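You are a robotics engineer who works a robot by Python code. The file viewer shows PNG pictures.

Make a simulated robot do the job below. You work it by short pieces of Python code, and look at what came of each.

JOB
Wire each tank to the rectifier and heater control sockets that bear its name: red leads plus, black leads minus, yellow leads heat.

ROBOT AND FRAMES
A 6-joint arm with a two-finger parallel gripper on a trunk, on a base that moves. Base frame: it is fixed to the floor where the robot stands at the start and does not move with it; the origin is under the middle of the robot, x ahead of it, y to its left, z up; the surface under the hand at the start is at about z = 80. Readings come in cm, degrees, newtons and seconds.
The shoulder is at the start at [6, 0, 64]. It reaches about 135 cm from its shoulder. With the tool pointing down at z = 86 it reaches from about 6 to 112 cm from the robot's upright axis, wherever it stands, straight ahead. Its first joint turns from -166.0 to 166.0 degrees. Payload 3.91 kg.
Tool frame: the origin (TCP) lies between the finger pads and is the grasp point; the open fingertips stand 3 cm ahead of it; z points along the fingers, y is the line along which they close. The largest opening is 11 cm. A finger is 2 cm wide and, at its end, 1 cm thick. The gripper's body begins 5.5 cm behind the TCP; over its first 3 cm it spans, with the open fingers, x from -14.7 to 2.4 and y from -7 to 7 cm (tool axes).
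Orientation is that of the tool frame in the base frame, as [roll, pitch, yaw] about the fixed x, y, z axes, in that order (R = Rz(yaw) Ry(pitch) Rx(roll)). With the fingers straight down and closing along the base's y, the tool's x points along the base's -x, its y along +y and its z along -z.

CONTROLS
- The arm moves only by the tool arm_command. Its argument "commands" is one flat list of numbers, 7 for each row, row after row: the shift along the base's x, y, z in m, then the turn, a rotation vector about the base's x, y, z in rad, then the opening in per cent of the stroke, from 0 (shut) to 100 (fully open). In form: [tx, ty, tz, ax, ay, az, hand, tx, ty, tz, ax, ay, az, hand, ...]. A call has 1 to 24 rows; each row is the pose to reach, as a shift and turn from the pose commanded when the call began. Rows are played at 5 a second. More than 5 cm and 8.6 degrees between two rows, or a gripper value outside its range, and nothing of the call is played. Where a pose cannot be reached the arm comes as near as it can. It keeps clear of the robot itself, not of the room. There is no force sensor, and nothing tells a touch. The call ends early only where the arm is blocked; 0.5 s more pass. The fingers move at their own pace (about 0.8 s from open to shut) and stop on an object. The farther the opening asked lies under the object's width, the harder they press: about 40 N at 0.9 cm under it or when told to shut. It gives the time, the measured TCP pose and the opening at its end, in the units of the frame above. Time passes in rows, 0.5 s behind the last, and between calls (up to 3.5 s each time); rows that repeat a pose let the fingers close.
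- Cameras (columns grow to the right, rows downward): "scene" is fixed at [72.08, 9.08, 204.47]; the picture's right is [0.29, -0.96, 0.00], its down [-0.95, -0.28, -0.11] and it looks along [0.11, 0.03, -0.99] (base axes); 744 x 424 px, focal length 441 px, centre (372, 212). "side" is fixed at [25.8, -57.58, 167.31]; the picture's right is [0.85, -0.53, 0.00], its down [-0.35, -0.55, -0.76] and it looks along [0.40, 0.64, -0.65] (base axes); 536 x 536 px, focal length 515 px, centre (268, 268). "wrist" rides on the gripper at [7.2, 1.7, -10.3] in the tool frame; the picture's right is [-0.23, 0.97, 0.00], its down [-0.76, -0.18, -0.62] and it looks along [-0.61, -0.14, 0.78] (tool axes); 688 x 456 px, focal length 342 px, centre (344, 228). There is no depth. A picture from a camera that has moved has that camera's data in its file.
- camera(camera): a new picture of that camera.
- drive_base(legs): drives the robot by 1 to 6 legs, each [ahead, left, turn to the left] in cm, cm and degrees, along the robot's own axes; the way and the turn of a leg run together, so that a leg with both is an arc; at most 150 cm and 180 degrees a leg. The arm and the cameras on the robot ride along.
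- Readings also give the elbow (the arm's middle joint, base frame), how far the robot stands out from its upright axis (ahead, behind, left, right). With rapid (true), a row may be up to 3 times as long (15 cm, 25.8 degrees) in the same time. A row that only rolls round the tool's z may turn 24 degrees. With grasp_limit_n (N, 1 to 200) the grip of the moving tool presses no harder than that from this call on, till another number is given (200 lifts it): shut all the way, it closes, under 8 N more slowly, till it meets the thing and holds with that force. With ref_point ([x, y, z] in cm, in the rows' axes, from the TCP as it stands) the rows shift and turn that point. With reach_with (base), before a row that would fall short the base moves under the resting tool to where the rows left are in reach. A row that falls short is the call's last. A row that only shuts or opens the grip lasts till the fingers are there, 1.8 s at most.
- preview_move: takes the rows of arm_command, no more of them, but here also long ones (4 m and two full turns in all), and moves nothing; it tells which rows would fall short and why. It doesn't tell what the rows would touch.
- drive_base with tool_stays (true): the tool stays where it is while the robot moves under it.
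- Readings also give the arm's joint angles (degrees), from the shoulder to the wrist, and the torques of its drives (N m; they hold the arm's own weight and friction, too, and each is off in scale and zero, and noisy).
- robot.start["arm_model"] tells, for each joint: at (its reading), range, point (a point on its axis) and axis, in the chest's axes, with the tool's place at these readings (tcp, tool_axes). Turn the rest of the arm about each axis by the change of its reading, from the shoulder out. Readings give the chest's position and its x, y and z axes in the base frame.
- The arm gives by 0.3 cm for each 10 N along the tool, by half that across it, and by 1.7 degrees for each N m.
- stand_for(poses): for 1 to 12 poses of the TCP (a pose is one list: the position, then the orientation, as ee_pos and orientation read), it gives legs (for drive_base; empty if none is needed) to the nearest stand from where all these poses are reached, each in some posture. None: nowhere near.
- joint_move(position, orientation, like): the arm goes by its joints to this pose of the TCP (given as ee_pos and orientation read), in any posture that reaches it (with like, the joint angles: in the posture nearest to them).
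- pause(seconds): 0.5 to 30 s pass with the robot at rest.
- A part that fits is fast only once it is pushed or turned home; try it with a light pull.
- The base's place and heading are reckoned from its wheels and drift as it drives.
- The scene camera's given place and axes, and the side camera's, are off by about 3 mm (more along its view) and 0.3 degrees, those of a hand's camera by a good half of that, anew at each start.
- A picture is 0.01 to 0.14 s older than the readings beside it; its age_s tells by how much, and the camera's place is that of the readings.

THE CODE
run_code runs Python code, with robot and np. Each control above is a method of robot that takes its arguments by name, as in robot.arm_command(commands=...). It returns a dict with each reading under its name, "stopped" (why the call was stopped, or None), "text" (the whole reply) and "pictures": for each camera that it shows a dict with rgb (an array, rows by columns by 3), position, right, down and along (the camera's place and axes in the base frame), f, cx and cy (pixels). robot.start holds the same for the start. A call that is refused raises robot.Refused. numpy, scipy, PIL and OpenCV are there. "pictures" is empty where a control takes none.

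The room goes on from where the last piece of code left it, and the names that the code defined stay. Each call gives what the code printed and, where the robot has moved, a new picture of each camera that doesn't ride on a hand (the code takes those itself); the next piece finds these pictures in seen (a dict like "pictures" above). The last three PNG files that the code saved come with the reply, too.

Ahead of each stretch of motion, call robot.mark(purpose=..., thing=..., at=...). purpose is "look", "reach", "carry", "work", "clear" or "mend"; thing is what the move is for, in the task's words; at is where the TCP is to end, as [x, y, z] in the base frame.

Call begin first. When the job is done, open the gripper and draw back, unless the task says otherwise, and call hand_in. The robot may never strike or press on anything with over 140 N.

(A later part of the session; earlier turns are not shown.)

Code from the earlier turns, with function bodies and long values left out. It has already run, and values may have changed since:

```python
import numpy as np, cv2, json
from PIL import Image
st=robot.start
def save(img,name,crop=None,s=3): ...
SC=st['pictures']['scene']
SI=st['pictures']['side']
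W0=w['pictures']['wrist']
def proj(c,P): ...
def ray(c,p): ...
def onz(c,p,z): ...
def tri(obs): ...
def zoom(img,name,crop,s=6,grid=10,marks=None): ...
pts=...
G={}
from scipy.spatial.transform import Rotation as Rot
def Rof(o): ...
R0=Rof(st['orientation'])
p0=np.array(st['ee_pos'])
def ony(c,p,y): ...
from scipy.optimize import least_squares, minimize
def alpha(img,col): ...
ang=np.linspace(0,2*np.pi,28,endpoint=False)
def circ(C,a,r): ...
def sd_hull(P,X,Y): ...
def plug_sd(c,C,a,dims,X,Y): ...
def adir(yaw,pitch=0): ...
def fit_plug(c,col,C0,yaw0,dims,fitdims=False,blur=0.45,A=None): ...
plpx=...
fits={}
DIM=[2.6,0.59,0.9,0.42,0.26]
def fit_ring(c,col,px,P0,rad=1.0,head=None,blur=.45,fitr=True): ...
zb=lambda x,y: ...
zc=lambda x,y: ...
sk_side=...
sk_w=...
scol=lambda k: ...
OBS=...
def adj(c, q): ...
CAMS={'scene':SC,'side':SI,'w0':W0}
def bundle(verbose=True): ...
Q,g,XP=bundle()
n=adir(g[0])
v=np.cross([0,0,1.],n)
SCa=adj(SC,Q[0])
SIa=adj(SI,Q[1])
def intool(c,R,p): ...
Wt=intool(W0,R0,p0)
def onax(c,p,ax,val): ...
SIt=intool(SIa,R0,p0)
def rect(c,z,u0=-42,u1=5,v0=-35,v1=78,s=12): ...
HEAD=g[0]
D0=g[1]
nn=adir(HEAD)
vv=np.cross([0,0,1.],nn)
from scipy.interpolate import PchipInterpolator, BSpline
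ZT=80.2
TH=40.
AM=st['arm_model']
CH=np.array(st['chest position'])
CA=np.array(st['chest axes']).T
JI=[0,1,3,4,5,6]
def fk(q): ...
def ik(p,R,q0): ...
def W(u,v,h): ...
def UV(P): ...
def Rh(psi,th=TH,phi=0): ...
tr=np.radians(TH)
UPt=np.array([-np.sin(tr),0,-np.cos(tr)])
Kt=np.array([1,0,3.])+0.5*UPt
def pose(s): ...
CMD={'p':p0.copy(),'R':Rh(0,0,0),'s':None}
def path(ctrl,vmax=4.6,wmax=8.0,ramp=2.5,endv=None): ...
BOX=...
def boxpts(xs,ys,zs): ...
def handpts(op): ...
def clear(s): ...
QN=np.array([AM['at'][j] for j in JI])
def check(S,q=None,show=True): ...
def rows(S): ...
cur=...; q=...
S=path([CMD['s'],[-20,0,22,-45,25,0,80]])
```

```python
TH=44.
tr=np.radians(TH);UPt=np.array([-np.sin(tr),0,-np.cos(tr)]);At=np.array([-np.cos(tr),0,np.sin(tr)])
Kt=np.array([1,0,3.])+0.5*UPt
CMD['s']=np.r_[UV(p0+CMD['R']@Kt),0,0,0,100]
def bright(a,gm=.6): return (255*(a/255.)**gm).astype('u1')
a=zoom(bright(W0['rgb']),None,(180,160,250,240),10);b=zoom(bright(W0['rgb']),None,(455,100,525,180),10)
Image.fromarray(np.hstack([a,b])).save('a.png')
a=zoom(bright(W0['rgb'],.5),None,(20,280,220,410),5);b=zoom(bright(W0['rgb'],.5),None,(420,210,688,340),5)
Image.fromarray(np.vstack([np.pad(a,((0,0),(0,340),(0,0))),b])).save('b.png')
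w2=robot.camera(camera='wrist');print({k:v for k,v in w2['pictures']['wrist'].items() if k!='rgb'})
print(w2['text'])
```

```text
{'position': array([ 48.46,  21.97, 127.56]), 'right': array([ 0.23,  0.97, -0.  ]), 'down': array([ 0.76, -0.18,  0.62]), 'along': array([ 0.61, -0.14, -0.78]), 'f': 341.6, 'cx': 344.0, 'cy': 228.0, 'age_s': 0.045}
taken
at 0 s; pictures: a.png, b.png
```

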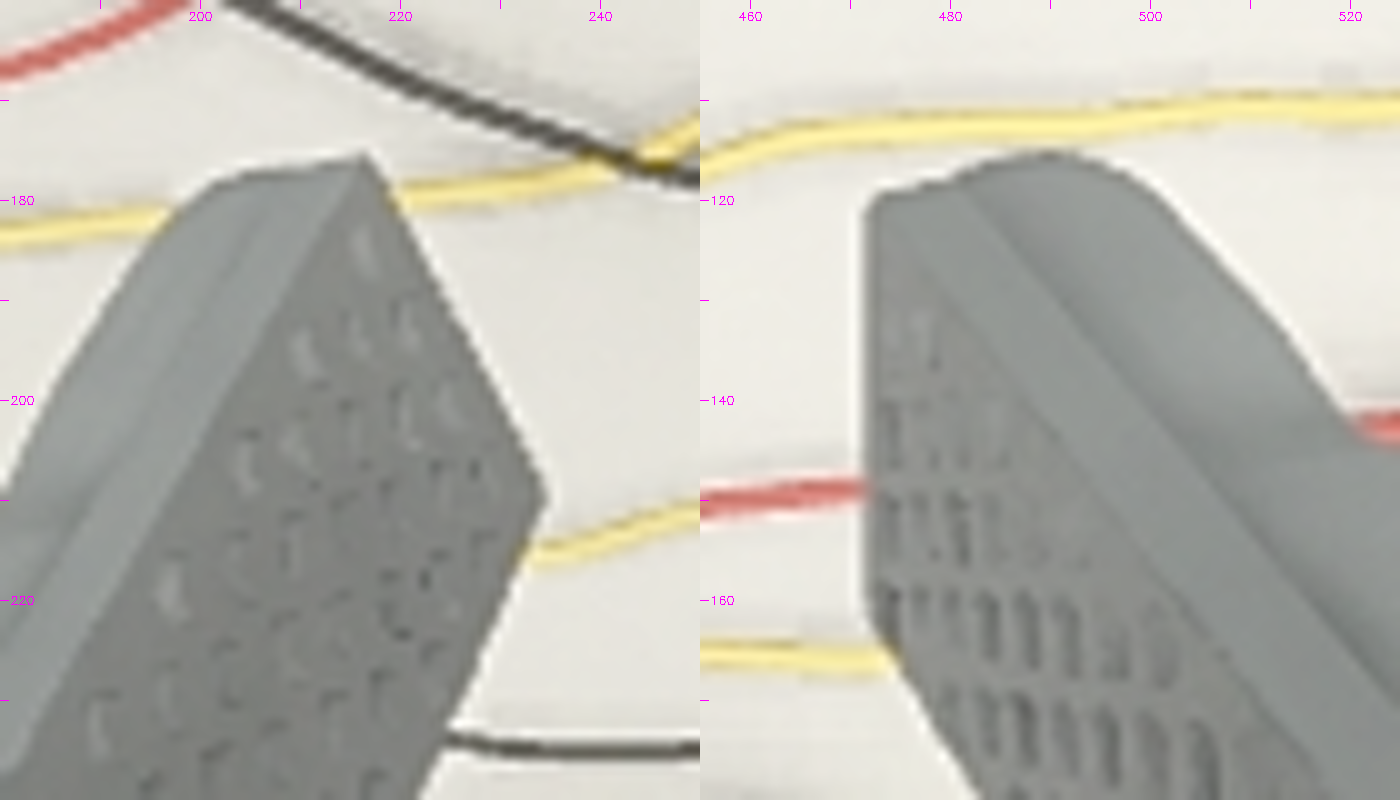

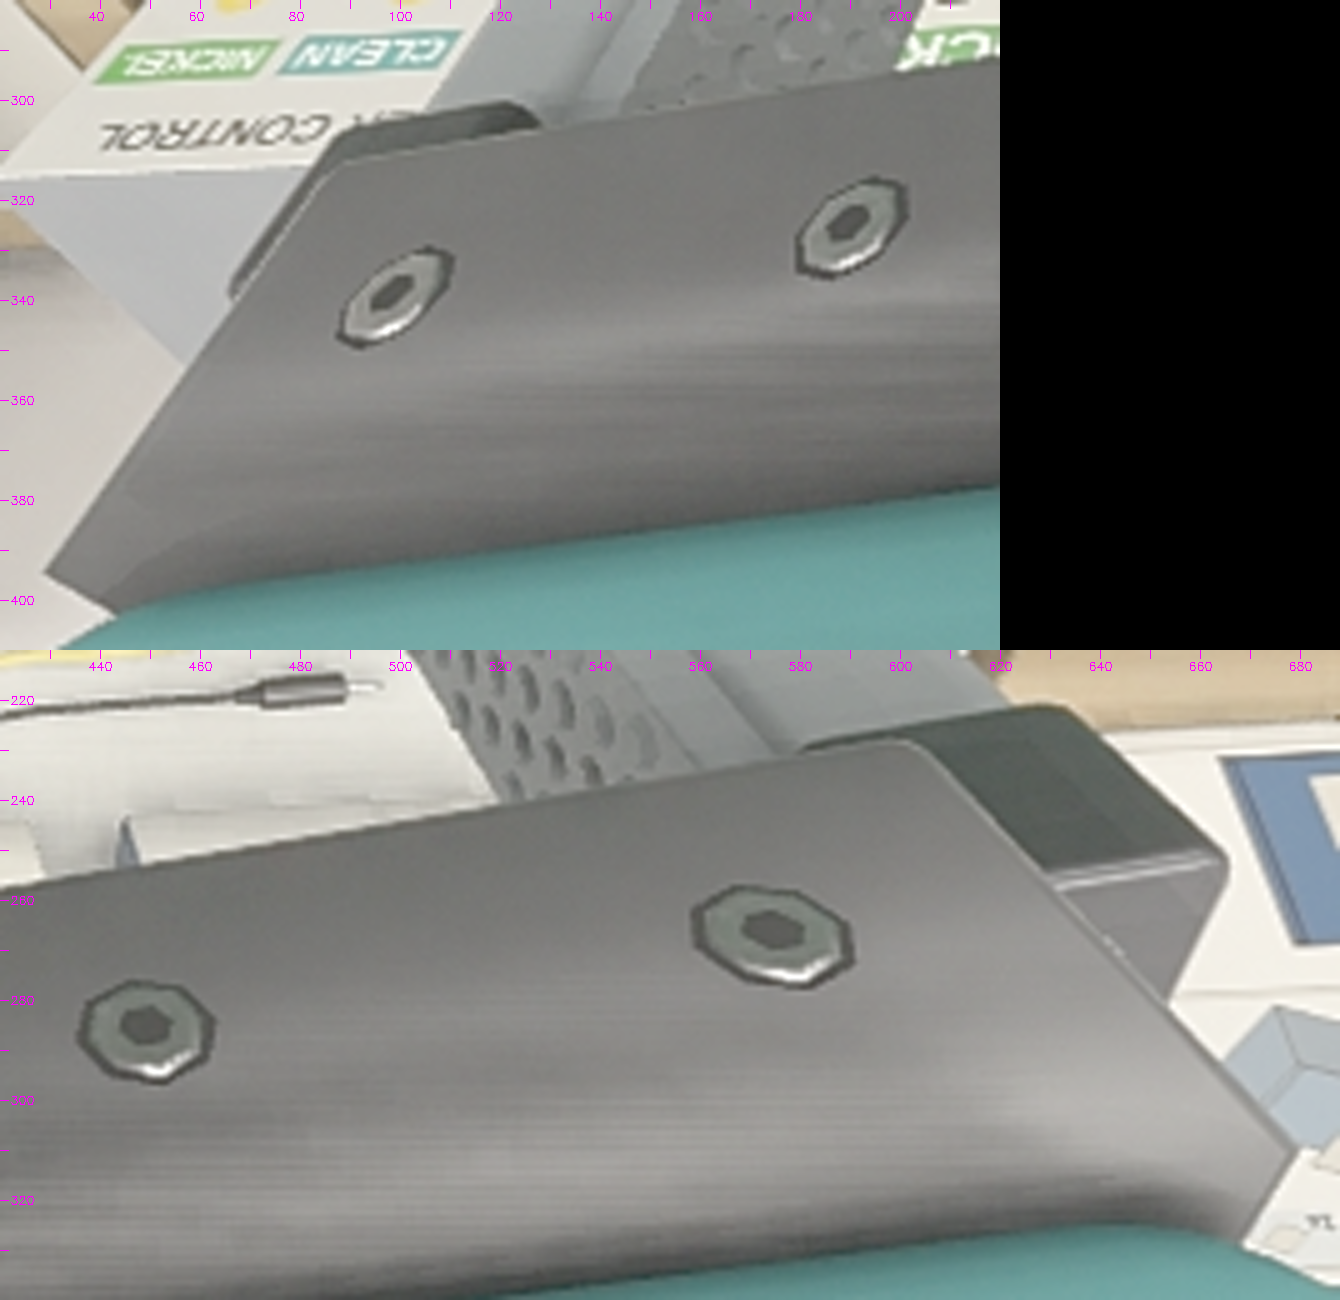

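```python
Wn=dict(Wt);Wn['position']=np.array([7.2,1.7,-10.3]);Wn.pop('rgb')
def resm(x):
    c=adj(Wn,x[:6]);wx,sx,sz,y1,y2,y3,rz=x[6:]
    P=[[wx,-5.5,3],[-wx,-5.5,3],[wx,5.5,3],[-wx,5.5,3],[sx,-y2,sz],[sx,-y1,sz],[sx,y1,sz],[sx,y2,sz],[sx-.08,-y3,rz],[sx-.08,y3,rz]]
    O=[(216.6,175),(235,209.8),(471.4,119.4),(471.5,161.5),(98.4,338.4),(189.7,324.5),(449.3,285),(574.3,266),(29,394.3),(679.5,310.5)]
    return np.r_[((proj(c,P)-O)/.3).ravel(),x[:3]/.2,x[3:6]/.3,(wx-.95)/.07,(sx-2.45)/.08]
r=least_squares(resm,[0]*6+[.95,2.45,-6,2.5,4.5,5.5,-7.2]);print(r.x,r.fun[:20]*.3,np.sqrt(np.diag(np.linalg.inv(r.jac.T@r.jac))))
WM=adj(Wn,r.x[:6]);print(WM)
LOG=[];PICS={}
def go(S,purpose=None,thing=None,end=None,**kw):
    global QN
    S=np.array(S,float)
    if purpose: robot.mark(purpose=purpose,thing=thing,at=[round(float(x),1) for x in pose(S[-1] if end is None else end)[0]])
    for i in range(0,len(S),24):
        T=S[i:i+24];r=robot.arm_command(commands=rows(T),**kw)
        CMD['p'],CMD['R']=pose(T[-1]);CMD['s']=T[-1].copy()
        dp=np.array(r['ee_pos'])-CMD['p'];dR=np.degrees(Rot.from_matrix(Rof(r['orientation'])@CMD['R'].T).as_rotvec())
        QN=np.array(r['joint angles'])[JI];LOG.append((CMD['s'].copy(),r))
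        print(f"t={r['t']} s={CMD['s']} err_uvh={np.array([dp@nn,dp@vv,dp[2]])} rot={np.array([dR@nn,dR@vv,dR[2]])} w={r['gripper_width']} tq={r['joint torques']} stop={r['stopped']}")
        if r['stopped']: print(r['text']);break
    return r
def wcam(name):
    c=dict(robot.camera(camera='wrist')['pictures']['wrist']);r=LOG[-1][1]
    c['cmd']=(CMD['p'].copy(),CMD['R'].copy());c['meas']=(np.array(r['ee_pos']),Rof(r['orientation']));c['s']=CMD['s'].copy();c['w']=r['gripper_width'];PICS[name]=c;return c
def mounted(c,p,R,M=None):
    M=WM if M is None else M
    d=dict(c);d['position']=p+R@M['position']
    for k in('right','down','along'): d[k]=R@M[k]
    return d
S=path([CMD['s'],[-24,10,25,-25,25,0,90],[-16,-6,17,-55,38,0,80]]);check(S)
go(S,'reach','right plug of the rearmost black lead',end=[-6.3,-21.8,.62,-97,TH,0,78])
c=wcam('a1');print(LOG[-1][1].keys(),{k:intool(c,*c['meas'][::-1])[k] for k in('position','right','down','along')})
zoom(c['rgb'],'a.png',(0,0,688,456),2,grid=20)
```

```text
[ 0.04  0.01  0.06 -0.25 -0.08  0.22  0.96  2.33 -6.25  2.49  4.53  5.44 -7.25] [ 0.03 -0.02  0.03 -0.45  0.13  0.04  0.03  0.39  0.09 -0.05 -0.11  0.   -0.08  0.03  0.07  0.   -0.    0.23 -0.04 -0.18] [0.02 0.06 0.02 0.22 0.08 0.04 0.01 0.05 0.03 0.02 0.03 0.03 0.03]
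{'position': array([  7.15,   1.73, -10.26]), 'right': array([-0.23,  0.97, -0.  ]), 'down': array([-0.76, -0.18, -0.63]), 'along': array([-0.61, -0.14,  0.78]), 'f': 341.6, 'cx': 344.0, 'cy': 228.0, 'age_s': 0.045}
12 rows; q [  6.  -3. 106. -34.  55.  63.] min [-22.  -9.  83. -34.  55.  22.] max [  6.  -3. 106.  -0. 100.  63.] step [4. 2. 3. 6. 6. 8.] 
  clear(box,table) {'finger': (12.37, 16.5), 'body': (16.66, 22.18), 'copper': (17.92, 30.9), 'cam': (24.07, 21.73), 'wrist': (22.26, 25.69)}
t=3.9 s=[-16.  -6.  17. -55.  38.   0.  80.] err_uvh=[0.12 0.04 0.05] rot=[-0.03 -0.25  0.12] w=8.79 tq=[-0.22, -21.86, 1.44, -22.07, -0.57, -0.43, 0.16] stop=None
dict_keys(['stopped', 'text', 't', 'ee_pos', 'orientation', 'gripper_width', 'joint angles', 'joint torques', 'elbow', "joints allow a turn about the tool's z of", 'robot x, y, heading', 'stands out', 'chest position', 'chest axes', 'pictures']) {'position': array([  7.43,   1.47, -10.32]), 'right': array([-0.23,  0.97,  0.  ]), 'down': array([-0.76, -0.18, -0.62]), 'along': array([-0.6 , -0.14,  0.78])}
at 4 s; pictures: scene, side, a.png
```

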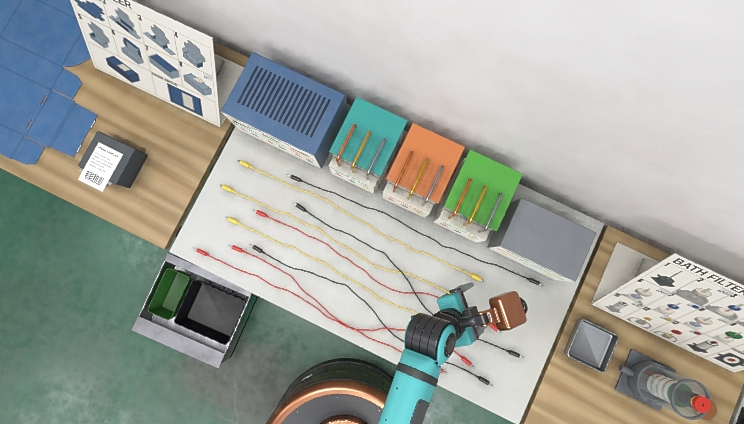

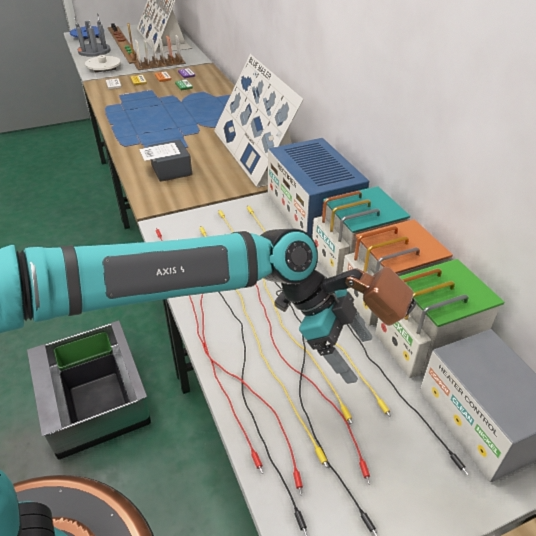

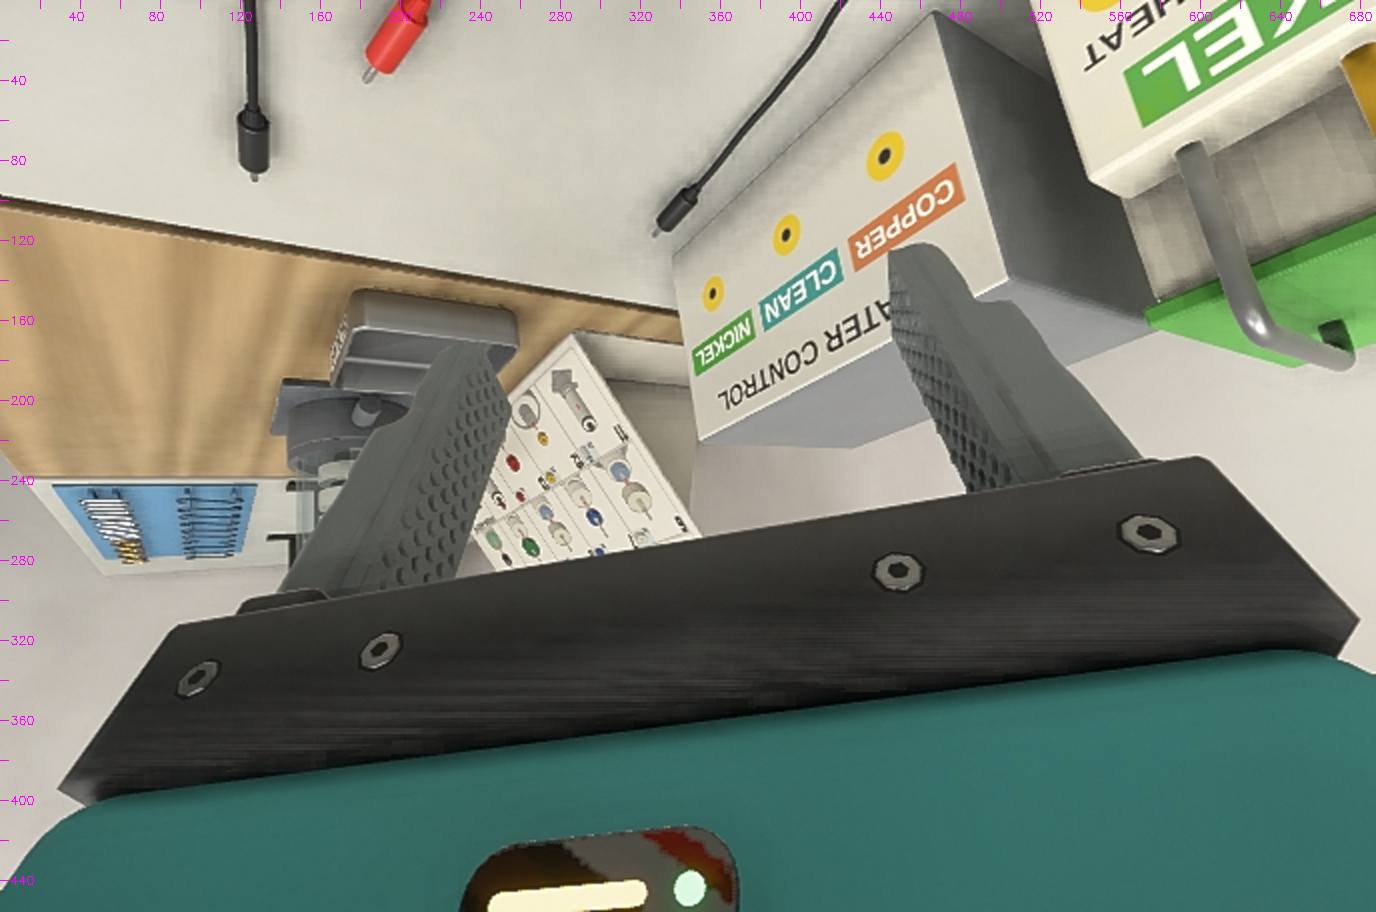

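```python
S=path([CMD['s'],[-9,-17,10,-90,TH,0,78],[-6.7,-21,4.2,-99.2,TH,0,78]]);check(S)
go(S)
c=wcam('a2')
for nm in('a1','a2'):
    c=PICS[nm];t=intool(c,*c['cmd'][::-1]);print(nm,np.round(t['position'],3),np.round(t['right']*100,2),np.round(t['along']*100,2));t=intool(c,*c['meas'][::-1]);print('  meas',t['position'],np.round(t['right']*100,2),np.round(t['along']*100,2))
print(np.round(Wt['right']*100,2),np.round(Wt['along']*100,2),np.round(WM['right']*100,2),np.round(WM['along']*100,2))
cm=mounted(c,*c['cmd'])
zoom(c['rgb'],'a.png',(0,0,688,456),2,grid=20,marks=[proj(cm,XP[k]) for k in('1R','H_NIh','H_CLh')])
```

```text
8 rows; q [ 14.  18.  96. -47.  70. 103.] min [  6.  -4.  96. -47.  55.  63.] max [ 14.  18. 106. -34.  70. 103.] step [2. 4. 3. 3. 3. 8.] 
  clear(box,table) {'finger': (0.91, 3.7), 'body': (1.15, 8.7), 'copper': (6.35, 18.5), 'cam': (3.5, 7.42), 'wrist': (2.99, 11.69)}
t=6.0 s=[ -6.7 -21.    4.2 -99.2  44.    0.   78. ] err_uvh=[ 0.03 -0.3   0.08] rot=[ 0.1 -0.  -0.2] w=8.63 tq=[-0.12, -39.73, 1.14, -21.35, -1.01, 0.33, 0.26] stop=None
a1 [  7.4    1.55 -10.31] [-22.61  97.41  -0.27] [-60.73 -13.87  78.22]
  meas [  7.43   1.47 -10.32] [-22.61  97.41   0.15] [-60.46 -14.15  78.39]
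a2 [  7.15   1.61 -10.35] [-22.89  97.34   0.22] [-60.54 -14.41  78.27]
  meas [  7.44   1.54 -10.49] [-22.65  97.4   -0.05] [-60.71 -14.07  78.2 ]
[-22.46  97.45   0.  ] [-60.86 -14.03  78.1 ] [-22.83  97.36  -0.13] [-61.16 -14.24  77.82]
at 6 s; pictures: scene, side, a.png
```

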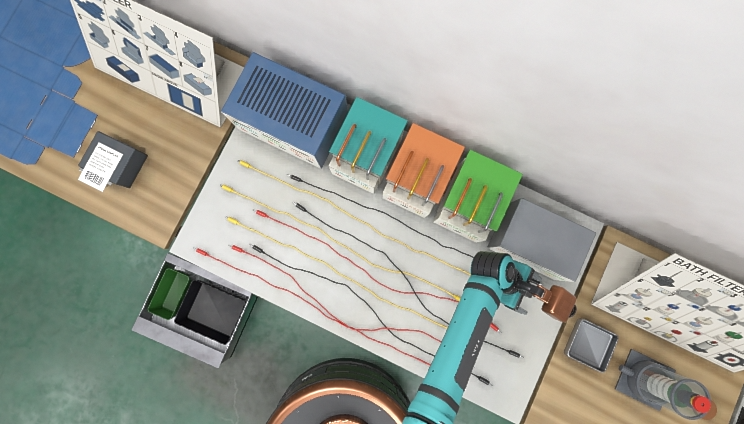

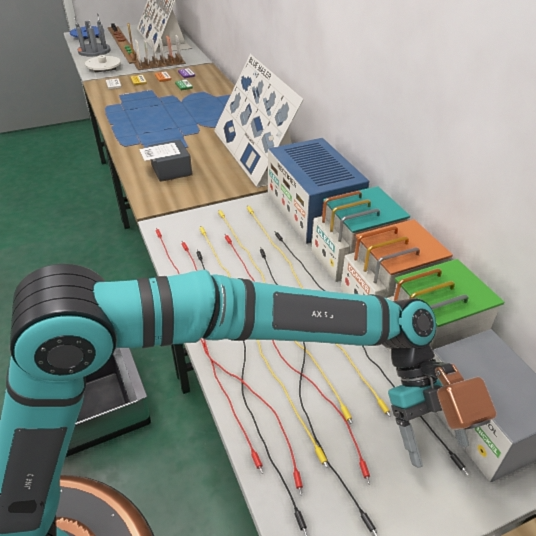

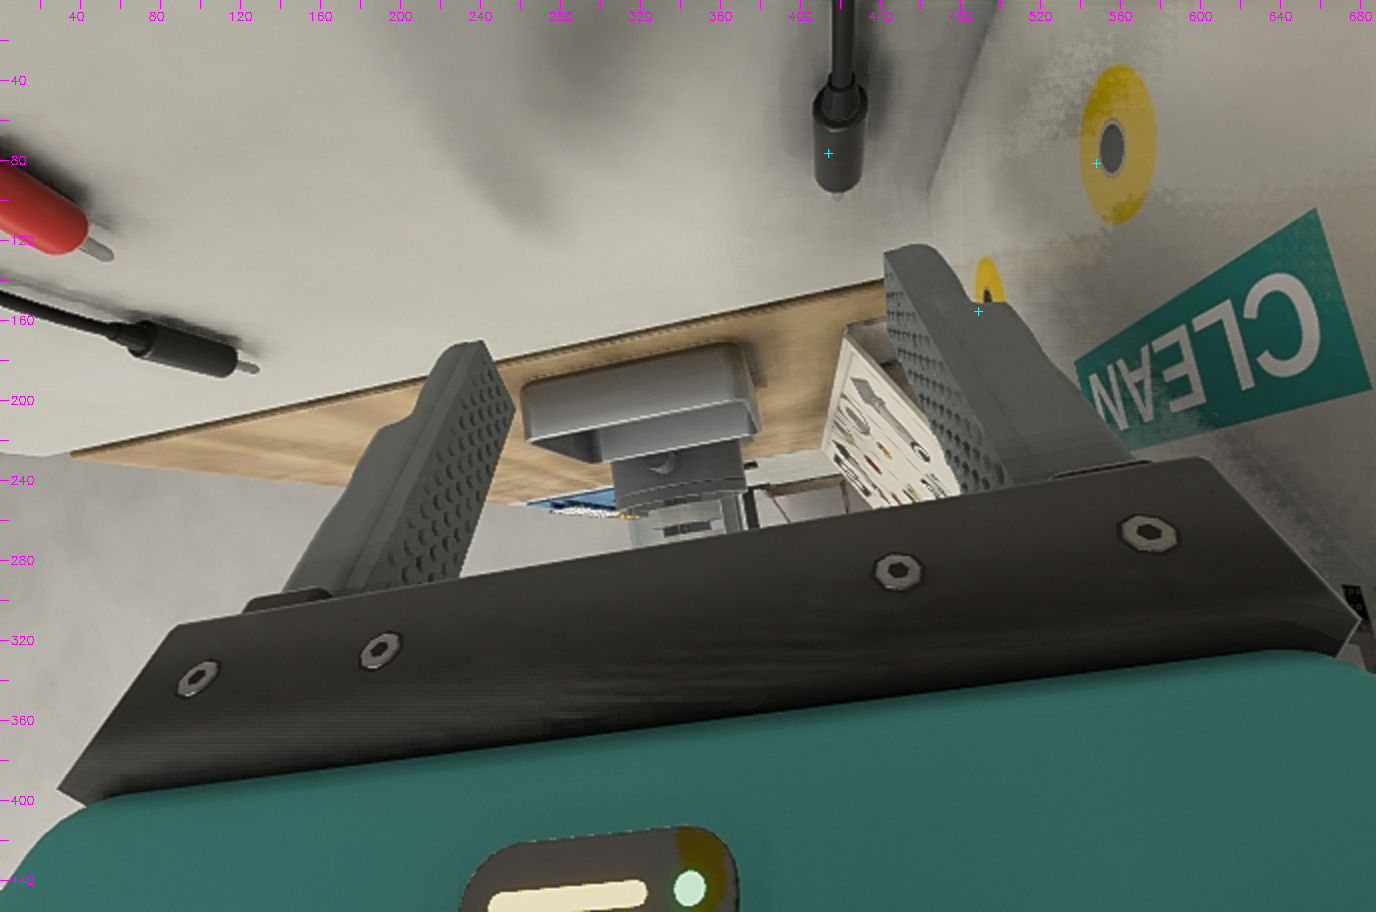

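```python
from scipy.ndimage import map_coordinates, gaussian_filter
def chan(img,col):
    a=img.astype(float);R,Gc,B=a[...,0],a[...,1],a[...,2]
    return gaussian_filter({'r':R-(Gc+B)/2,'y':(R+Gc)/2-B,'k':-a.max(-1)}[col],.6)
ang=np.linspace(0,2*np.pi,48,endpoint=False)
def edges(A,P,rng,step=1.5,keep=None,thr=4):
    h=cv2.convexHull(P.astype('f4'),returnPoints=False)[:,0];H=P[h];H=np.vstack([H,H[:1]])
    L=np.r_[0,np.cumsum(np.linalg.norm(np.diff(H,axis=0),axis=1))];t=np.arange(0,L[-1],step)
    f=lambda t:np.stack([np.interp(t%L[-1],L,H[:,0]),np.interp(t%L[-1],L,H[:,1])],1)
    X=f(t);T=f(t+.7)-f(t-.7);T/=np.linalg.norm(T,axis=1)[:,None];N=np.stack([T[:,1],-T[:,0]],1);N*=np.sign(((X-X.mean(0))*N).sum(1))[:,None]
    m=(X[:,0]>2)&(X[:,1]>2)&(X[:,0]<A.shape[1]-2)&(X[:,1]<A.shape[0]-2)
    if keep is not None: m&=keep(X)
    X,N=X[m],N[m]
    s=np.arange(-rng-.5,rng+.51,.125);Q_=X[:,None]+N[:,None]*s[None,:,None]-.5
    V=map_coordinates(A,[Q_[...,1],Q_[...,0]],order=3,mode='nearest')
    D=V[:,:-8]-V[:,8:];j=D.argmax(1);ok=(D.max(1)>thr)&(j>0)&(j<D.shape[1]-1)
    return (X+N*s[4:-4][j][:,None])[ok]
def body_pts(C,a,L,r): return np.vstack([circ(C+a*L/2,a,r),circ(C-a*L/2,a,r)])
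def finger_sd(c,X):
    if 'w' not in c: return np.full(len(X),99.)
    h=c['w']/2;d=np.full(len(X),99.)
    for sg in(-1,1):
        for P in(boxpts([-1,1],[sg*h,sg*(h+1)],[3,.5]),boxpts([-1,1],[sg*h,sg*(h+1.5)],[.7,-5.5])):
            d=np.minimum(d,sd_hull(proj(WM,P),X[:,0],X[:,1]))
    return np.minimum(d,(312.3-(X[:,0]-88.5)*(84.6/513)-X[:,1]))
def efit_plug(c,col,C,yaw,dims=None,free='xyw',rngs=(6,3,1.5,1.5),pitch=0,prior=None):
    L,r=dims or PD;A=chan(c['rgb'],col);x=np.r_[C,yaw,pitch,L,r];ix=['xyzwpLr'.index(k) for k in free]
    for rg in rngs:
        C,a=x[:3],adir(x[3],x[4]);L,r=x[5:]
        rel=proj(c,np.vstack([circ(C-a*L/2,a,.45),circ(C-a*(L/2+.9),a,.3),circ(C-a*(L/2+2.5),a,.25)]))
        E=edges(A,proj(c,body_pts(C,a,L,r)),rg,keep=lambda X:(sd_hull(rel,X[:,0],X[:,1])>1.5)&(finger_sd(c,X)>2))
        def res(q):
            y=x.copy();y[ix]=q;return sd_hull(proj(c,body_pts(y[:3],adir(y[3],y[4]),y[5],y[6])),E[:,0],E[:,1])
        o=least_squares(res,x[ix],loss='cauchy',f_scale=max(.4,rg/5),x_scale=np.array([1,1,1,20,20,1,1])[ix]);x[ix]=o.x
    ok=np.abs(o.fun)<1
    return x,E[ok],(round(float(np.sqrt(np.mean(o.fun[ok]**2))),2),int(ok.sum()),len(E))
def efit_ring(c,col,C,rad=None,fitr=True,rngs=(6,3,1.5,1.5),keep=None):
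    A=chan(c['rgb'],col);x=np.r_[0.001,0.001,rad or RR];C=np.array(C,float)
    cen=lambda q:C+vv*q[0]+np.array([0,0,q[1]])
    for rg in rngs:
        E=edges(A,proj(c,circ(cen(x),nn,x[2])),rg,keep=lambda X:(finger_sd(c,X)>2)&(True if keep is None else keep(X)))
        if len(E)<8: return None
        o=least_squares(lambda q:sd_hull(proj(c,circ(cen(q),nn,q[2] if fitr else x[2])),E[:,0],E[:,1]),x,loss='cauchy',f_scale=max(.4,rg/5));x=o.x
    ok=np.abs(o.fun)<1
    return cen(x),x[2],E[ok],(round(float(np.sqrt(np.mean(o.fun[ok]**2))),2),int(ok.sum()),len(E))
PD=(2.6,.6);RR=1.1
YAW={k:float(np.mean([f[1] for f in v_.values()])) for k,v_ in fits.items()}
PICS['w0']=dict(W0,cmd=(p0,Rh(0,0,0)),meas=(p0,R0),w=11.)
EO=[]
def grab(nm,plugs=(),rings=(),rngs=(8,4,1.5,1.5)):
    c=PICS[nm];cm=mounted(c,*c['cmd']);mk=[]
    for k in plugs:
        x,E,e=efit_plug(cm,plpx[k][0],XP[k],YAW[k],free='xywLr',rngs=rngs);print(nm,k,UV(x[:3]),x[3:],e);EO.append((nm,k,E));mk+=list(E)
    for k in rings:
        C,r,E,e=efit_ring(cm,scol(k),XP[k],rngs=rngs);print(nm,k,UV(C),round(r,3),e);EO.append((nm,k,E));mk+=list(E)
    return mk
def dots(img,name,mk,crop=(0,0,688,456),s=2):
    a=zoom(img,None,crop,s,grid=20)
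    for m in mk: cv2.circle(a,(int((m[0]-crop[0])*s),int((m[1]-crop[1])*s)),1,(0,255,255),-1)
    if name: Image.fromarray(a).save(name)
    return a
m0=grab('w0',['1L','1R','2R','3L','4L','5R','6L','7L','8L','8R','9R'],['H_NIh','H_CLh','T_NI+','T_COh','T_CO-','T_CO+'],(3,1.5,1.5))
m1=grab('a1',['1R','3R'],['H_NIh','H_CLh','H_COh'],(5,3,1.5,1.5))
m2=grab('a2',['1R','3R'],['H_CLh'],(11,5,2,1.5))
Image.fromarray(np.vstack([dots(PICS['a1']['rgb'],None,m1,(0,0,688,200)),dots(PICS['a2']['rgb'],None,m2,(0,0,688,200))])).save('a.png')
```

```text
w0 1L [-5.31 51.06  0.6 ] [83.39  0.    1.77  0.55] (0.12, 20, 20)
w0 1R [ -2.74 -21.06   0.57] [-95.13   0.     4.91   0.55] (0.11, 17, 17)
w0 2R [-8.59 -7.32  0.63] [-99.64   0.     2.47   0.54] (0.1, 21, 21)
w0 3L [-12.16  45.57   0.6 ] [71.31  0.    2.68  0.56] (0.11, 29, 29)
w0 4L [-16.32  61.96   0.61] [80.69  0.   12.42  0.54] (0.19, 34, 37)
w0 5R [-18.46 -15.76   0.62] [-112.19    0.      5.03    0.53] (0.1, 27, 27)
w0 6L [-23.8   61.13   0.61] [80.14  0.    2.57  0.56] (0.15, 37, 37)
w0 7L [-28.07  48.73   0.61] [76.07  0.    7.5   0.56] (0.16, 75, 75)
w0 8L [-30.27  55.38   0.61] [84.01  0.    4.49  0.55] (0.11, 38, 38)
w0 8R [-30.1  -12.94   0.62] [-112.8     0.      4.92    0.53] (0.17, 39, 41)
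w0 9R [-35.53  -7.92   0.62] [-99.55   0.     2.54   0.54] (0.1, 39, 39)
w0 H_NIh [  0.01 -23.35   4.78] 1.023 (0.18, 23, 23)
w0 H_CLh [  0.01 -16.82   4.82] 1.015 (0.18, 22, 22)
w0 T_NI+ [0.   7.63 4.88] 0.989 (0.06, 21, 21)
w0 T_COh [-0.   15.15  4.89] 0.993 (0.09, 21, 21)
w0 T_CO- [ 0.   19.31  4.92] 0.998 (0.1, 21, 21)
w0 T_CO+ [-0.   23.46  4.92] 0.986 (0.05, 21, 21)
a1 1R [-3.37 -6.08  0.57] [-96.86   0.    35.42   0.55] (0.35, 66, 69)
a1 3R [-22.79 -25.2    0.6 ] [-96.29   0.     2.65   0.57] (0.07, 44, 44)
a1 H_NIh [  0.01 -23.68   4.68] 1.008 (0.12, 30, 30)
a1 H_CLh [  0.01 -17.17   4.68] 1.006 (0.06, 36, 36)
a1 H_COh [ -0.   -10.67   4.68] 1.016 (0.05, 46, 46)
a2 1R [ -2.6  -22.11   0.57] [-96.89   0.     2.66   0.55] (0.27, 76, 76)
a2 3R [-21.91 -24.61   0.6 ] [-95.42   0.     2.42   0.69] (0.34, 70, 74)
a2 H_CLh [  0.01 -16.79   4.62] 0.989 (0.11, 128, 128)
at 6 s; pictures: a.png
```

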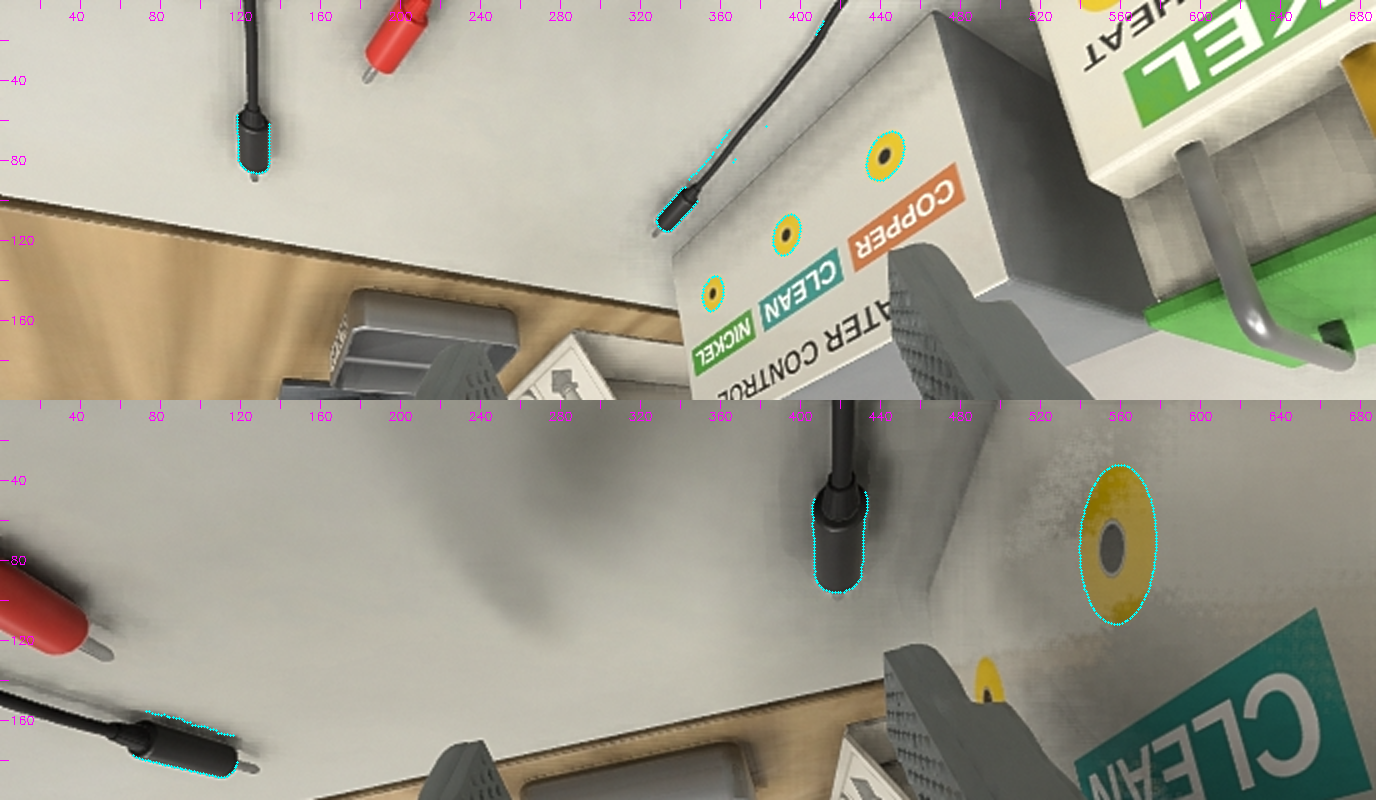

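```python
PD=(2.6,.55);RR=1.0
def grab(nm,plugs=(),rings=(),rngs=(8,4,1.5,1.5),init={}):
    c=PICS[nm];cm=mounted(c,*c['cmd']);mk=[]
    for k in plugs:
        x,E,e=efit_plug(cm,plpx[k][0],init.get(k,XP[k]),YAW[k],free='xyw',rngs=rngs);print(nm,k,UV(x[:3]),x[3],e);EO.append((nm,k,E));mk+=list(E)
    for k in rings:
        o=efit_ring(cm,scol(k),XP[k],rngs=rngs)
        if o is None: continue
        C,r,E,e=o;print(nm,k,UV(C),round(r,3),e);EO.append((nm,k,E));mk+=list(E)
    return mk
EO=[]
import io,contextlib
with contextlib.redirect_stdout(io.StringIO()):
    m0=grab('w0',['1L','1R','2R','3L','4L','5R','6L','7L','8L','8R','9R'],['H_NIh','H_CLh','T_NI+','T_COh','T_CO-','T_CO+'],(3,1.5,1.5))
m1=grab('a1',['1R','3R'],['H_NIh','H_CLh','H_COh'],(5,3,1.5,1.5))
m2=grab('a2',['1R'],['H_CLh'],(11,5,2,1.5))
m2+=grab('a2',['3R'],[],(4,2,1.5),init={'3R':W(-22.8,-25.2,.6)})
FOBS=[o for o in OBS if o[0]!='w0' and o[1][0]!='c']
from scipy.sparse import lil_matrix
BA={}
def ba(verbose=True):
    pn=sorted({o[0] for o in EO});pk=list(plpx);sk=list(sk_side)
    blocks={'g':np.array([HEAD,D0,XP['T_CO-'][2],ZT,RR,PD[1],PD[0]]),'tool':np.zeros(3),'mount':np.zeros(6),'scene':Q[0].copy(),'side':Q[1].copy()}
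    for n_ in pn: blocks['P'+n_]=np.zeros(6)
    for k in pk: blocks[k]=np.r_[XP[k][:2],YAW[k]]
    for k in sk: blocks[k]=np.array([XP[k]@vv,0.,0.])
    for k in blocks:
        if k in BA: blocks[k]=BA[k].copy()
    terms=[]
    def P3(k,g,b):
        if k in plpx: return np.r_[b[:2],g[3]+g[5]]
        n=adir(g[0]);return n*(g[1]+b[1])+np.cross([0,0,1.],n)*b[0]+np.array([0,0,g[2]+b[2]])
    def camof(nm,t,m,d):
        p,R=PICS[nm]['cmd'];return mounted(WM,p+d[:3],Rot.from_rotvec(np.radians(d[3:])).as_matrix()@R@Rot.from_rotvec(np.radians(t)).as_matrix(),adj(WM,m))
    for nm,k,E in EO:
        E=E[::max(1,len(E)//24)]
        def f(g,t,m,d,b,nm=nm,k=k,E=E):
            c=camof(nm,t,m,d);C=P3(k,g,b)
            P=body_pts(C,adir(b[2]),g[6],g[5]) if k in plpx else circ(C,adir(g[0]),g[4])
            return sd_hull(proj(c,P),E[:,0],E[:,1])/(.25*np.sqrt(len(E)/5))
        terms.append((['g','tool','mount','P'+nm,k],f))
    for cn,k,px,sg in FOBS: terms.append((['g',cn,k],lambda g,q,b,cn=cn,k=k,px=px:(proj(adj(CAMS[cn],q),P3(k,g,b))-px)/.25))
    terms+=[(['tool'],lambda t:t/.2),(['mount'],lambda m:m/[.03,.06,.03,.22,.1,.05]),(['scene'],lambda q:q/[.25,.25,.4,.2,.2,.2]),(['side'],lambda q:q/[.25,.25,.4,.2,.2,.2]),(['g'],lambda g:(g[6:]-2.6)/.1)]
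    for n_ in pn: terms.append((['P'+n_],lambda d:d/[.05,.05,.05,.12,.12,.12]))
    for k in sk: terms.append(([k],lambda b:b[1:]/[.015,.015]))
    for k in pk: terms.append(([k],lambda b,k=k:(b[2:]-YAW[k])/1.5))
    off={};n=0
    for k,b in blocks.items(): off[k]=slice(n,n+len(b));n+=len(b)
    x=np.concatenate(list(blocks.values()))
    for it in range(4):
        H=np.zeros((n,n));gr=np.zeros(n);tot=0;cnt=0
        for ks,f in terms:
            r0=f(*[x[off[k]] for k in ks]);ix=np.concatenate([np.arange(n)[off[k]] for k in ks]);J=np.zeros((len(r0),len(ix)))
            for j,i in enumerate(ix):
                y=x.copy();y[i]+=1e-3;J[:,j]=(f(*[y[off[k]] for k in ks])-r0)/1e-3
            w_=1/np.sqrt(1+(r0/2)**2);H[np.ix_(ix,ix)]+=J.T@(J*w_[:,None]);gr[ix]+=J.T@(r0*w_);tot+=r0@r0;cnt+=len(r0)
        x=x-np.linalg.solve(H+1e-6*np.eye(n),gr)
    sd=np.sqrt(np.diag(np.linalg.inv(H)))
    for k in blocks: BA[k]=x[off[k]].copy()
    if verbose:
        print('rms',np.sqrt(tot/cnt));print('g',np.round(BA['g'],3).tolist(),sd[off['g']])
        for k in ['tool','mount','scene','side']+['P'+n_ for n_ in pn]: print(k,BA[k])
    for k in pk+sk: XP[k]=P3(k,BA['g'],BA[k])
    return camof
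camof=ba()
for k in ['1R','H_CLh','T_CO-','1L','R_CO-']: print(k,UV(XP[k]),BA[k])
```

```text
a1 1R [ -2.7  -22.48   0.57] -97.10978883766202 (0.09, 30, 30)
a1 3R [-22.79 -25.26   0.6 ] -96.26768197728663 (0.2, 38, 38)
a1 H_NIh [  0.01 -23.68   4.68] 1.007 (0.11, 30, 30)
a1 H_CLh [  0.01 -17.17   4.68] 1.005 (0.07, 36, 36)
a1 H_COh [ -0.   -10.67   4.68] 1.015 (0.04, 46, 46)
a2 1R [ -2.6  -22.13   0.57] -96.96052278463125 (0.25, 74, 75)
a2 H_CLh [  0.01 -16.79   4.62] 0.989 (0.11, 128, 128)
a2 3R [-22.25 -24.93   0.6 ] -96.40633941305462 (0.15, 73, 73)
rms 0.3286111874708913
g [-9.281, 87.307, 84.572, 79.951, 1.034, 0.561, 2.785] [0.08 0.06 0.08 0.09 0.01 0.   0.06]
tool [0.08 0.06 0.02]
mount [ 0.01 -0.01  0.    0.08  0.02 -0.  ]
scene [-0.09 -0.21 -0.23  0.11  0.01  0.1 ]
side [-0.04  0.38  0.3  -0.07  0.03 -0.14]
Pa1 [0.01 0.05 0.02 0.02 0.01 0.09]
Pa2 [ 0.   -0.04  0.01  0.   -0.   -0.05]
Pw0 [-0.01 -0.01 -0.02 -0.03 -0.   -0.02]
1R [ -2.52 -22.53   0.31] [ 79.76 -35.74 -97.08]
H_CLh [  0.31 -17.35   4.37] [-17.23  -0.     0.  ]
T_CO- [ 0.37 19.13  4.37] [19.25  0.   -0.  ]
1L [-5.26 50.56  0.31] [88.75 36.84 83.02]
R_CO- [ 0.4  48.27  4.37] [48.39 -0.   -0.  ]
at 6 s; pictures: none, as the robot has not moved
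```

```python
def setframe():
    global HEAD,D0,ZT,nn,vv,RR,PD,WMB,RT
    gq=BA['g'];HEAD,D0,ZT,RR=gq[0],gq[1],gq[3],gq[4];PD=(gq[6],gq[5]);nn=adir(HEAD);vv=np.cross([0,0,1.],nn)
    CMD['s'][:3]=UV(CMD['p']+CMD['R']@Kt)
    WMB=mounted(WM,np.zeros(3),Rot.from_rotvec(np.radians(BA['tool'])).as_matrix(),adj(WM,BA['mount']))
setframe();print(CMD['s'])
a=adir(BA['1R'][2]);Kp=UV(XP['1R']+a*(PD[0]/2-2.05));print(Kp)
g1=np.array([Kp[0]+.56+.25-4.31,Kp[1],.6,HEAD-90+1,TH,0,78])
S=path([CMD['s'],g1+[0,0,1.5,0,0,0,0],g1],vmax=1.6)
S=np.vstack([S]+[np.r_[g1[:6],o] for o in(70,58,46,34,25,21)]);check(S)
go(S,'reach','right plug of the rearmost black lead')
c=wcam('a3');cm=mounted(c,*c['cmd'],WMB)
zoom(c['rgb'],'a.png',(150,40,550,290),3,grid=20,marks=proj(WM,[Kt,Kt+At*2.05]))
```

```text
[ -7.01 -20.89   4.45 -99.2   44.     0.    78.  ]
[ -2.85 -21.75   0.56]
11 rows; q [ 15.  20.  97. -49.  67. 105.] min [ 14.  17.  96. -49.  67. 103.] max [ 15.  20.  97. -47.  70. 105.] step [0. 1. 1. 0. 1. 1.] 
  clear(box,table) {'finger': (0.57, 0.1), 'body': (0.86, 5.1), 'copper': (3.19, 14.9), 'cam': (3.38, 3.82), 'wrist': (2.18, 8.09)}
t=9.2 s=[ -6.35 -21.75   0.6  -98.28  44.     0.    21.  ] err_uvh=[-0.03 -0.24 -0.03] rot=[-0.    0.22 -0.13] w=2.33 tq=[0.54, -41.11, 1.51, -19.99, -0.93, 0.26, 0.13] stop=None
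at 9 s; pictures: scene, side, a.png
```

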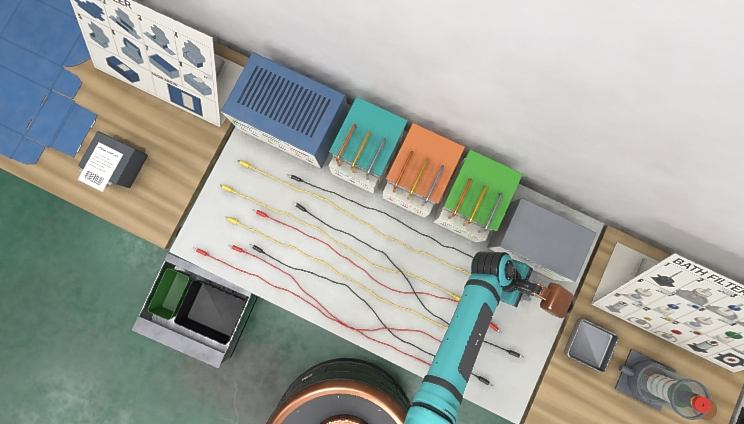

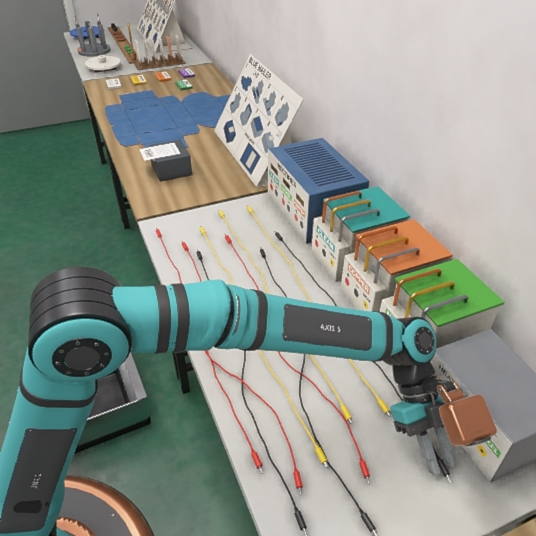

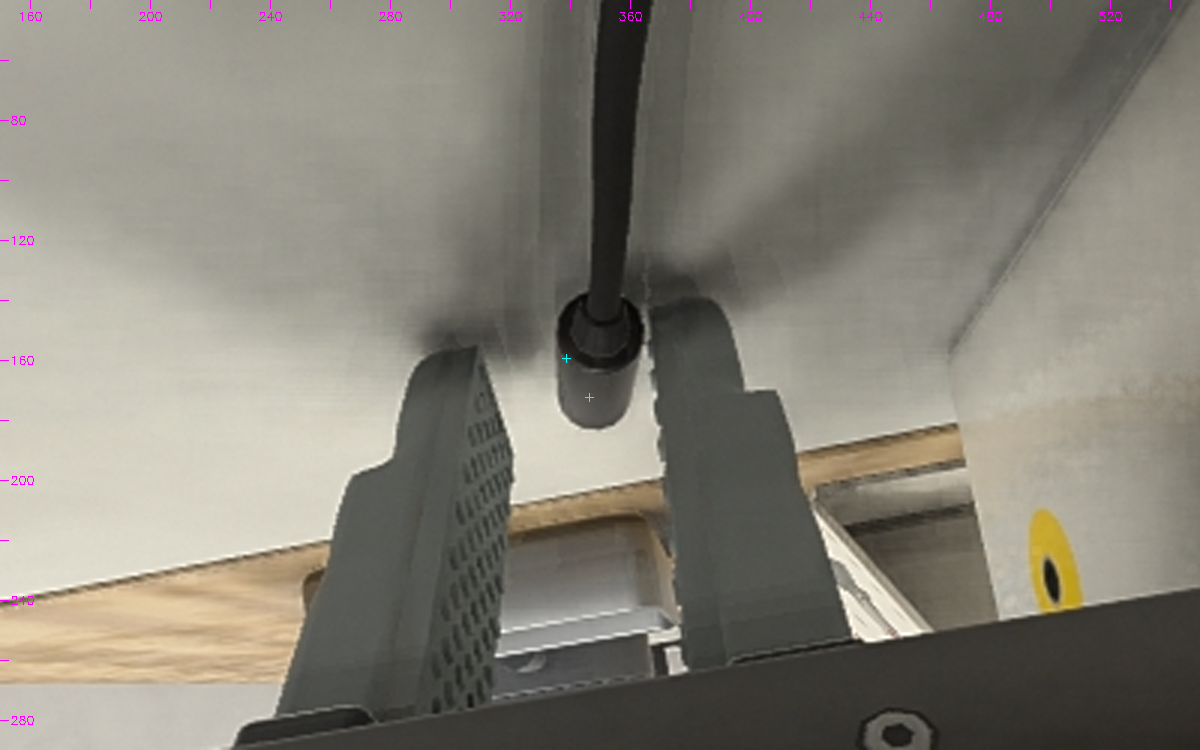

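```python
def totool(c,P): p,R=c['cmd'];return R.T@(np.asarray(P)-p)
def guess(c,cm,px,h=None): return onz(cm,px,ZT+(PD[1] if h is None else h))
C0=guess(c,cm,(349,161))
for fr in('xyw','xywL','xyzw'):
    x,E,e=efit_plug(cm,'k',C0,-110,free=fr,rngs=(5,3,1.5,1.5));print(fr,UV(x[:3]),x[3:],e)
dots(c['rgb'],'a.png',E,(280,100,420,220),7);
print(robot.camera(camera='wrist')['pictures']['wrist']['age_s'])
```

```text
xyw [ -5.99 -22.42   0.56] [-108.7     0.      2.79    0.56] (0.35, 57, 57)
xywL [ -5.99 -22.42   0.56] [-108.68    0.      2.8     0.56] (0.34, 56, 56)
xyzw [ -5.95 -22.05   0.66] [-108.99    0.      2.79    0.56] (0.24, 56, 56)
0.022
at 9 s; pictures: a.png
```

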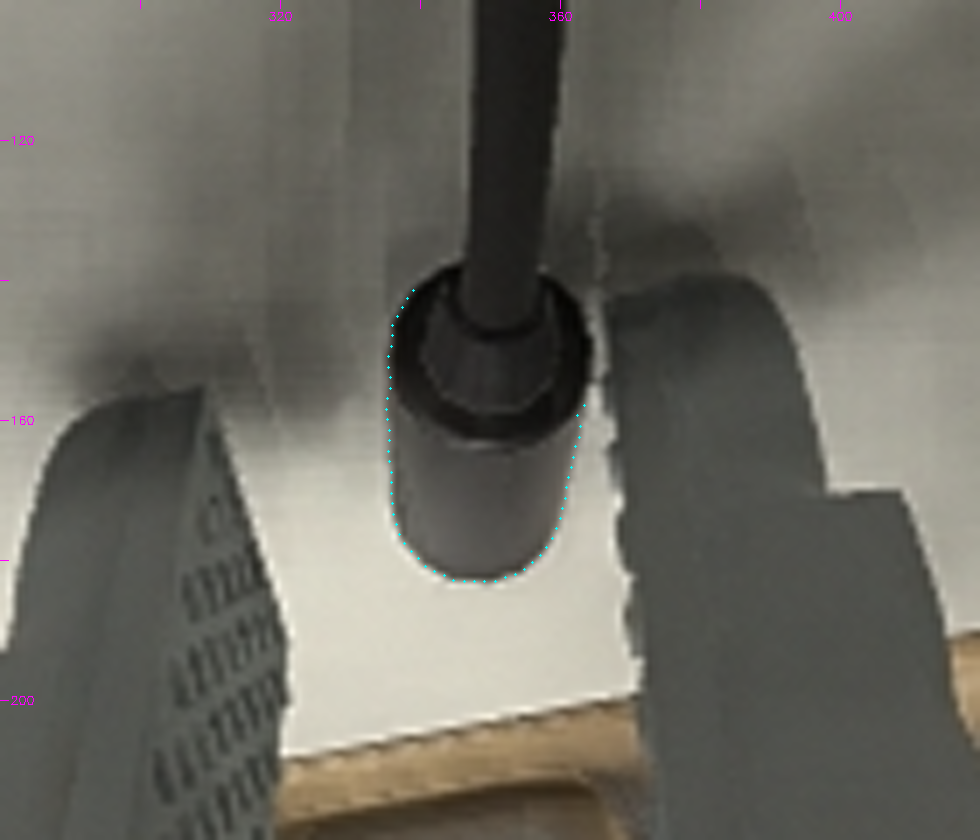

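```python
s=CMD['s'].copy();s[1]+=.12;s[3]-=1
S=[np.r_[s[:6],14],np.r_[s[:6],0]];check(S)
go(S,'reach','right plug of the rearmost black lead')
c=wcam('a4');cm=mounted(c,*c['cmd'],WMB)
for fr in('xyw','xyzw'):
    x,E,e=efit_plug(cm,'k',W(-6.4,-22.25,.58),-100,free=fr,rngs=(5,3,1.5,1.5));print(fr,UV(x[:3]),x[3:],e,totool(c,x[:3]))
dots(bright(c['rgb']),'a.png',E,(280,100,420,220),7);
```

```text
2 rows; q [ 15.  20.  97. -48.  68. 106.] min [ 15.  19.  97. -49.  67. 105.] max [ 15.  20.  98. -48.  68. 106.] step [0. 1. 1. 0. 1. 1.] 
  clear(box,table) {'finger': (4.08, 0.1), 'body': (0.8, 5.1), 'copper': (3.23, 14.9), 'cam': (3.15, 3.82), 'wrist': (1.99, 8.09)}
t=9.9 s=[ -6.35 -21.63   0.6  -99.28  44.     0.     0.  ] err_uvh=[ 0.04 -0.23 -0.15] rot=[-0.1   0.29  0.  ] w=1.06 tq=[-0.69, -40.81, 1.77, -20.63, -0.83, 0.37, 0.24] stop=None
xyw [ -6.34 -22.25   0.58] [-99.05   0.     2.79   0.56] (0.09, 16, 16) [0.22 0.01 3.08]
xyzw [ -6.35 -22.3    0.57] [-99.2    0.     2.79   0.56] (0.07, 17, 17) [0.2  0.01 3.13]
at 10 s; pictures: scene, side, a.png
```

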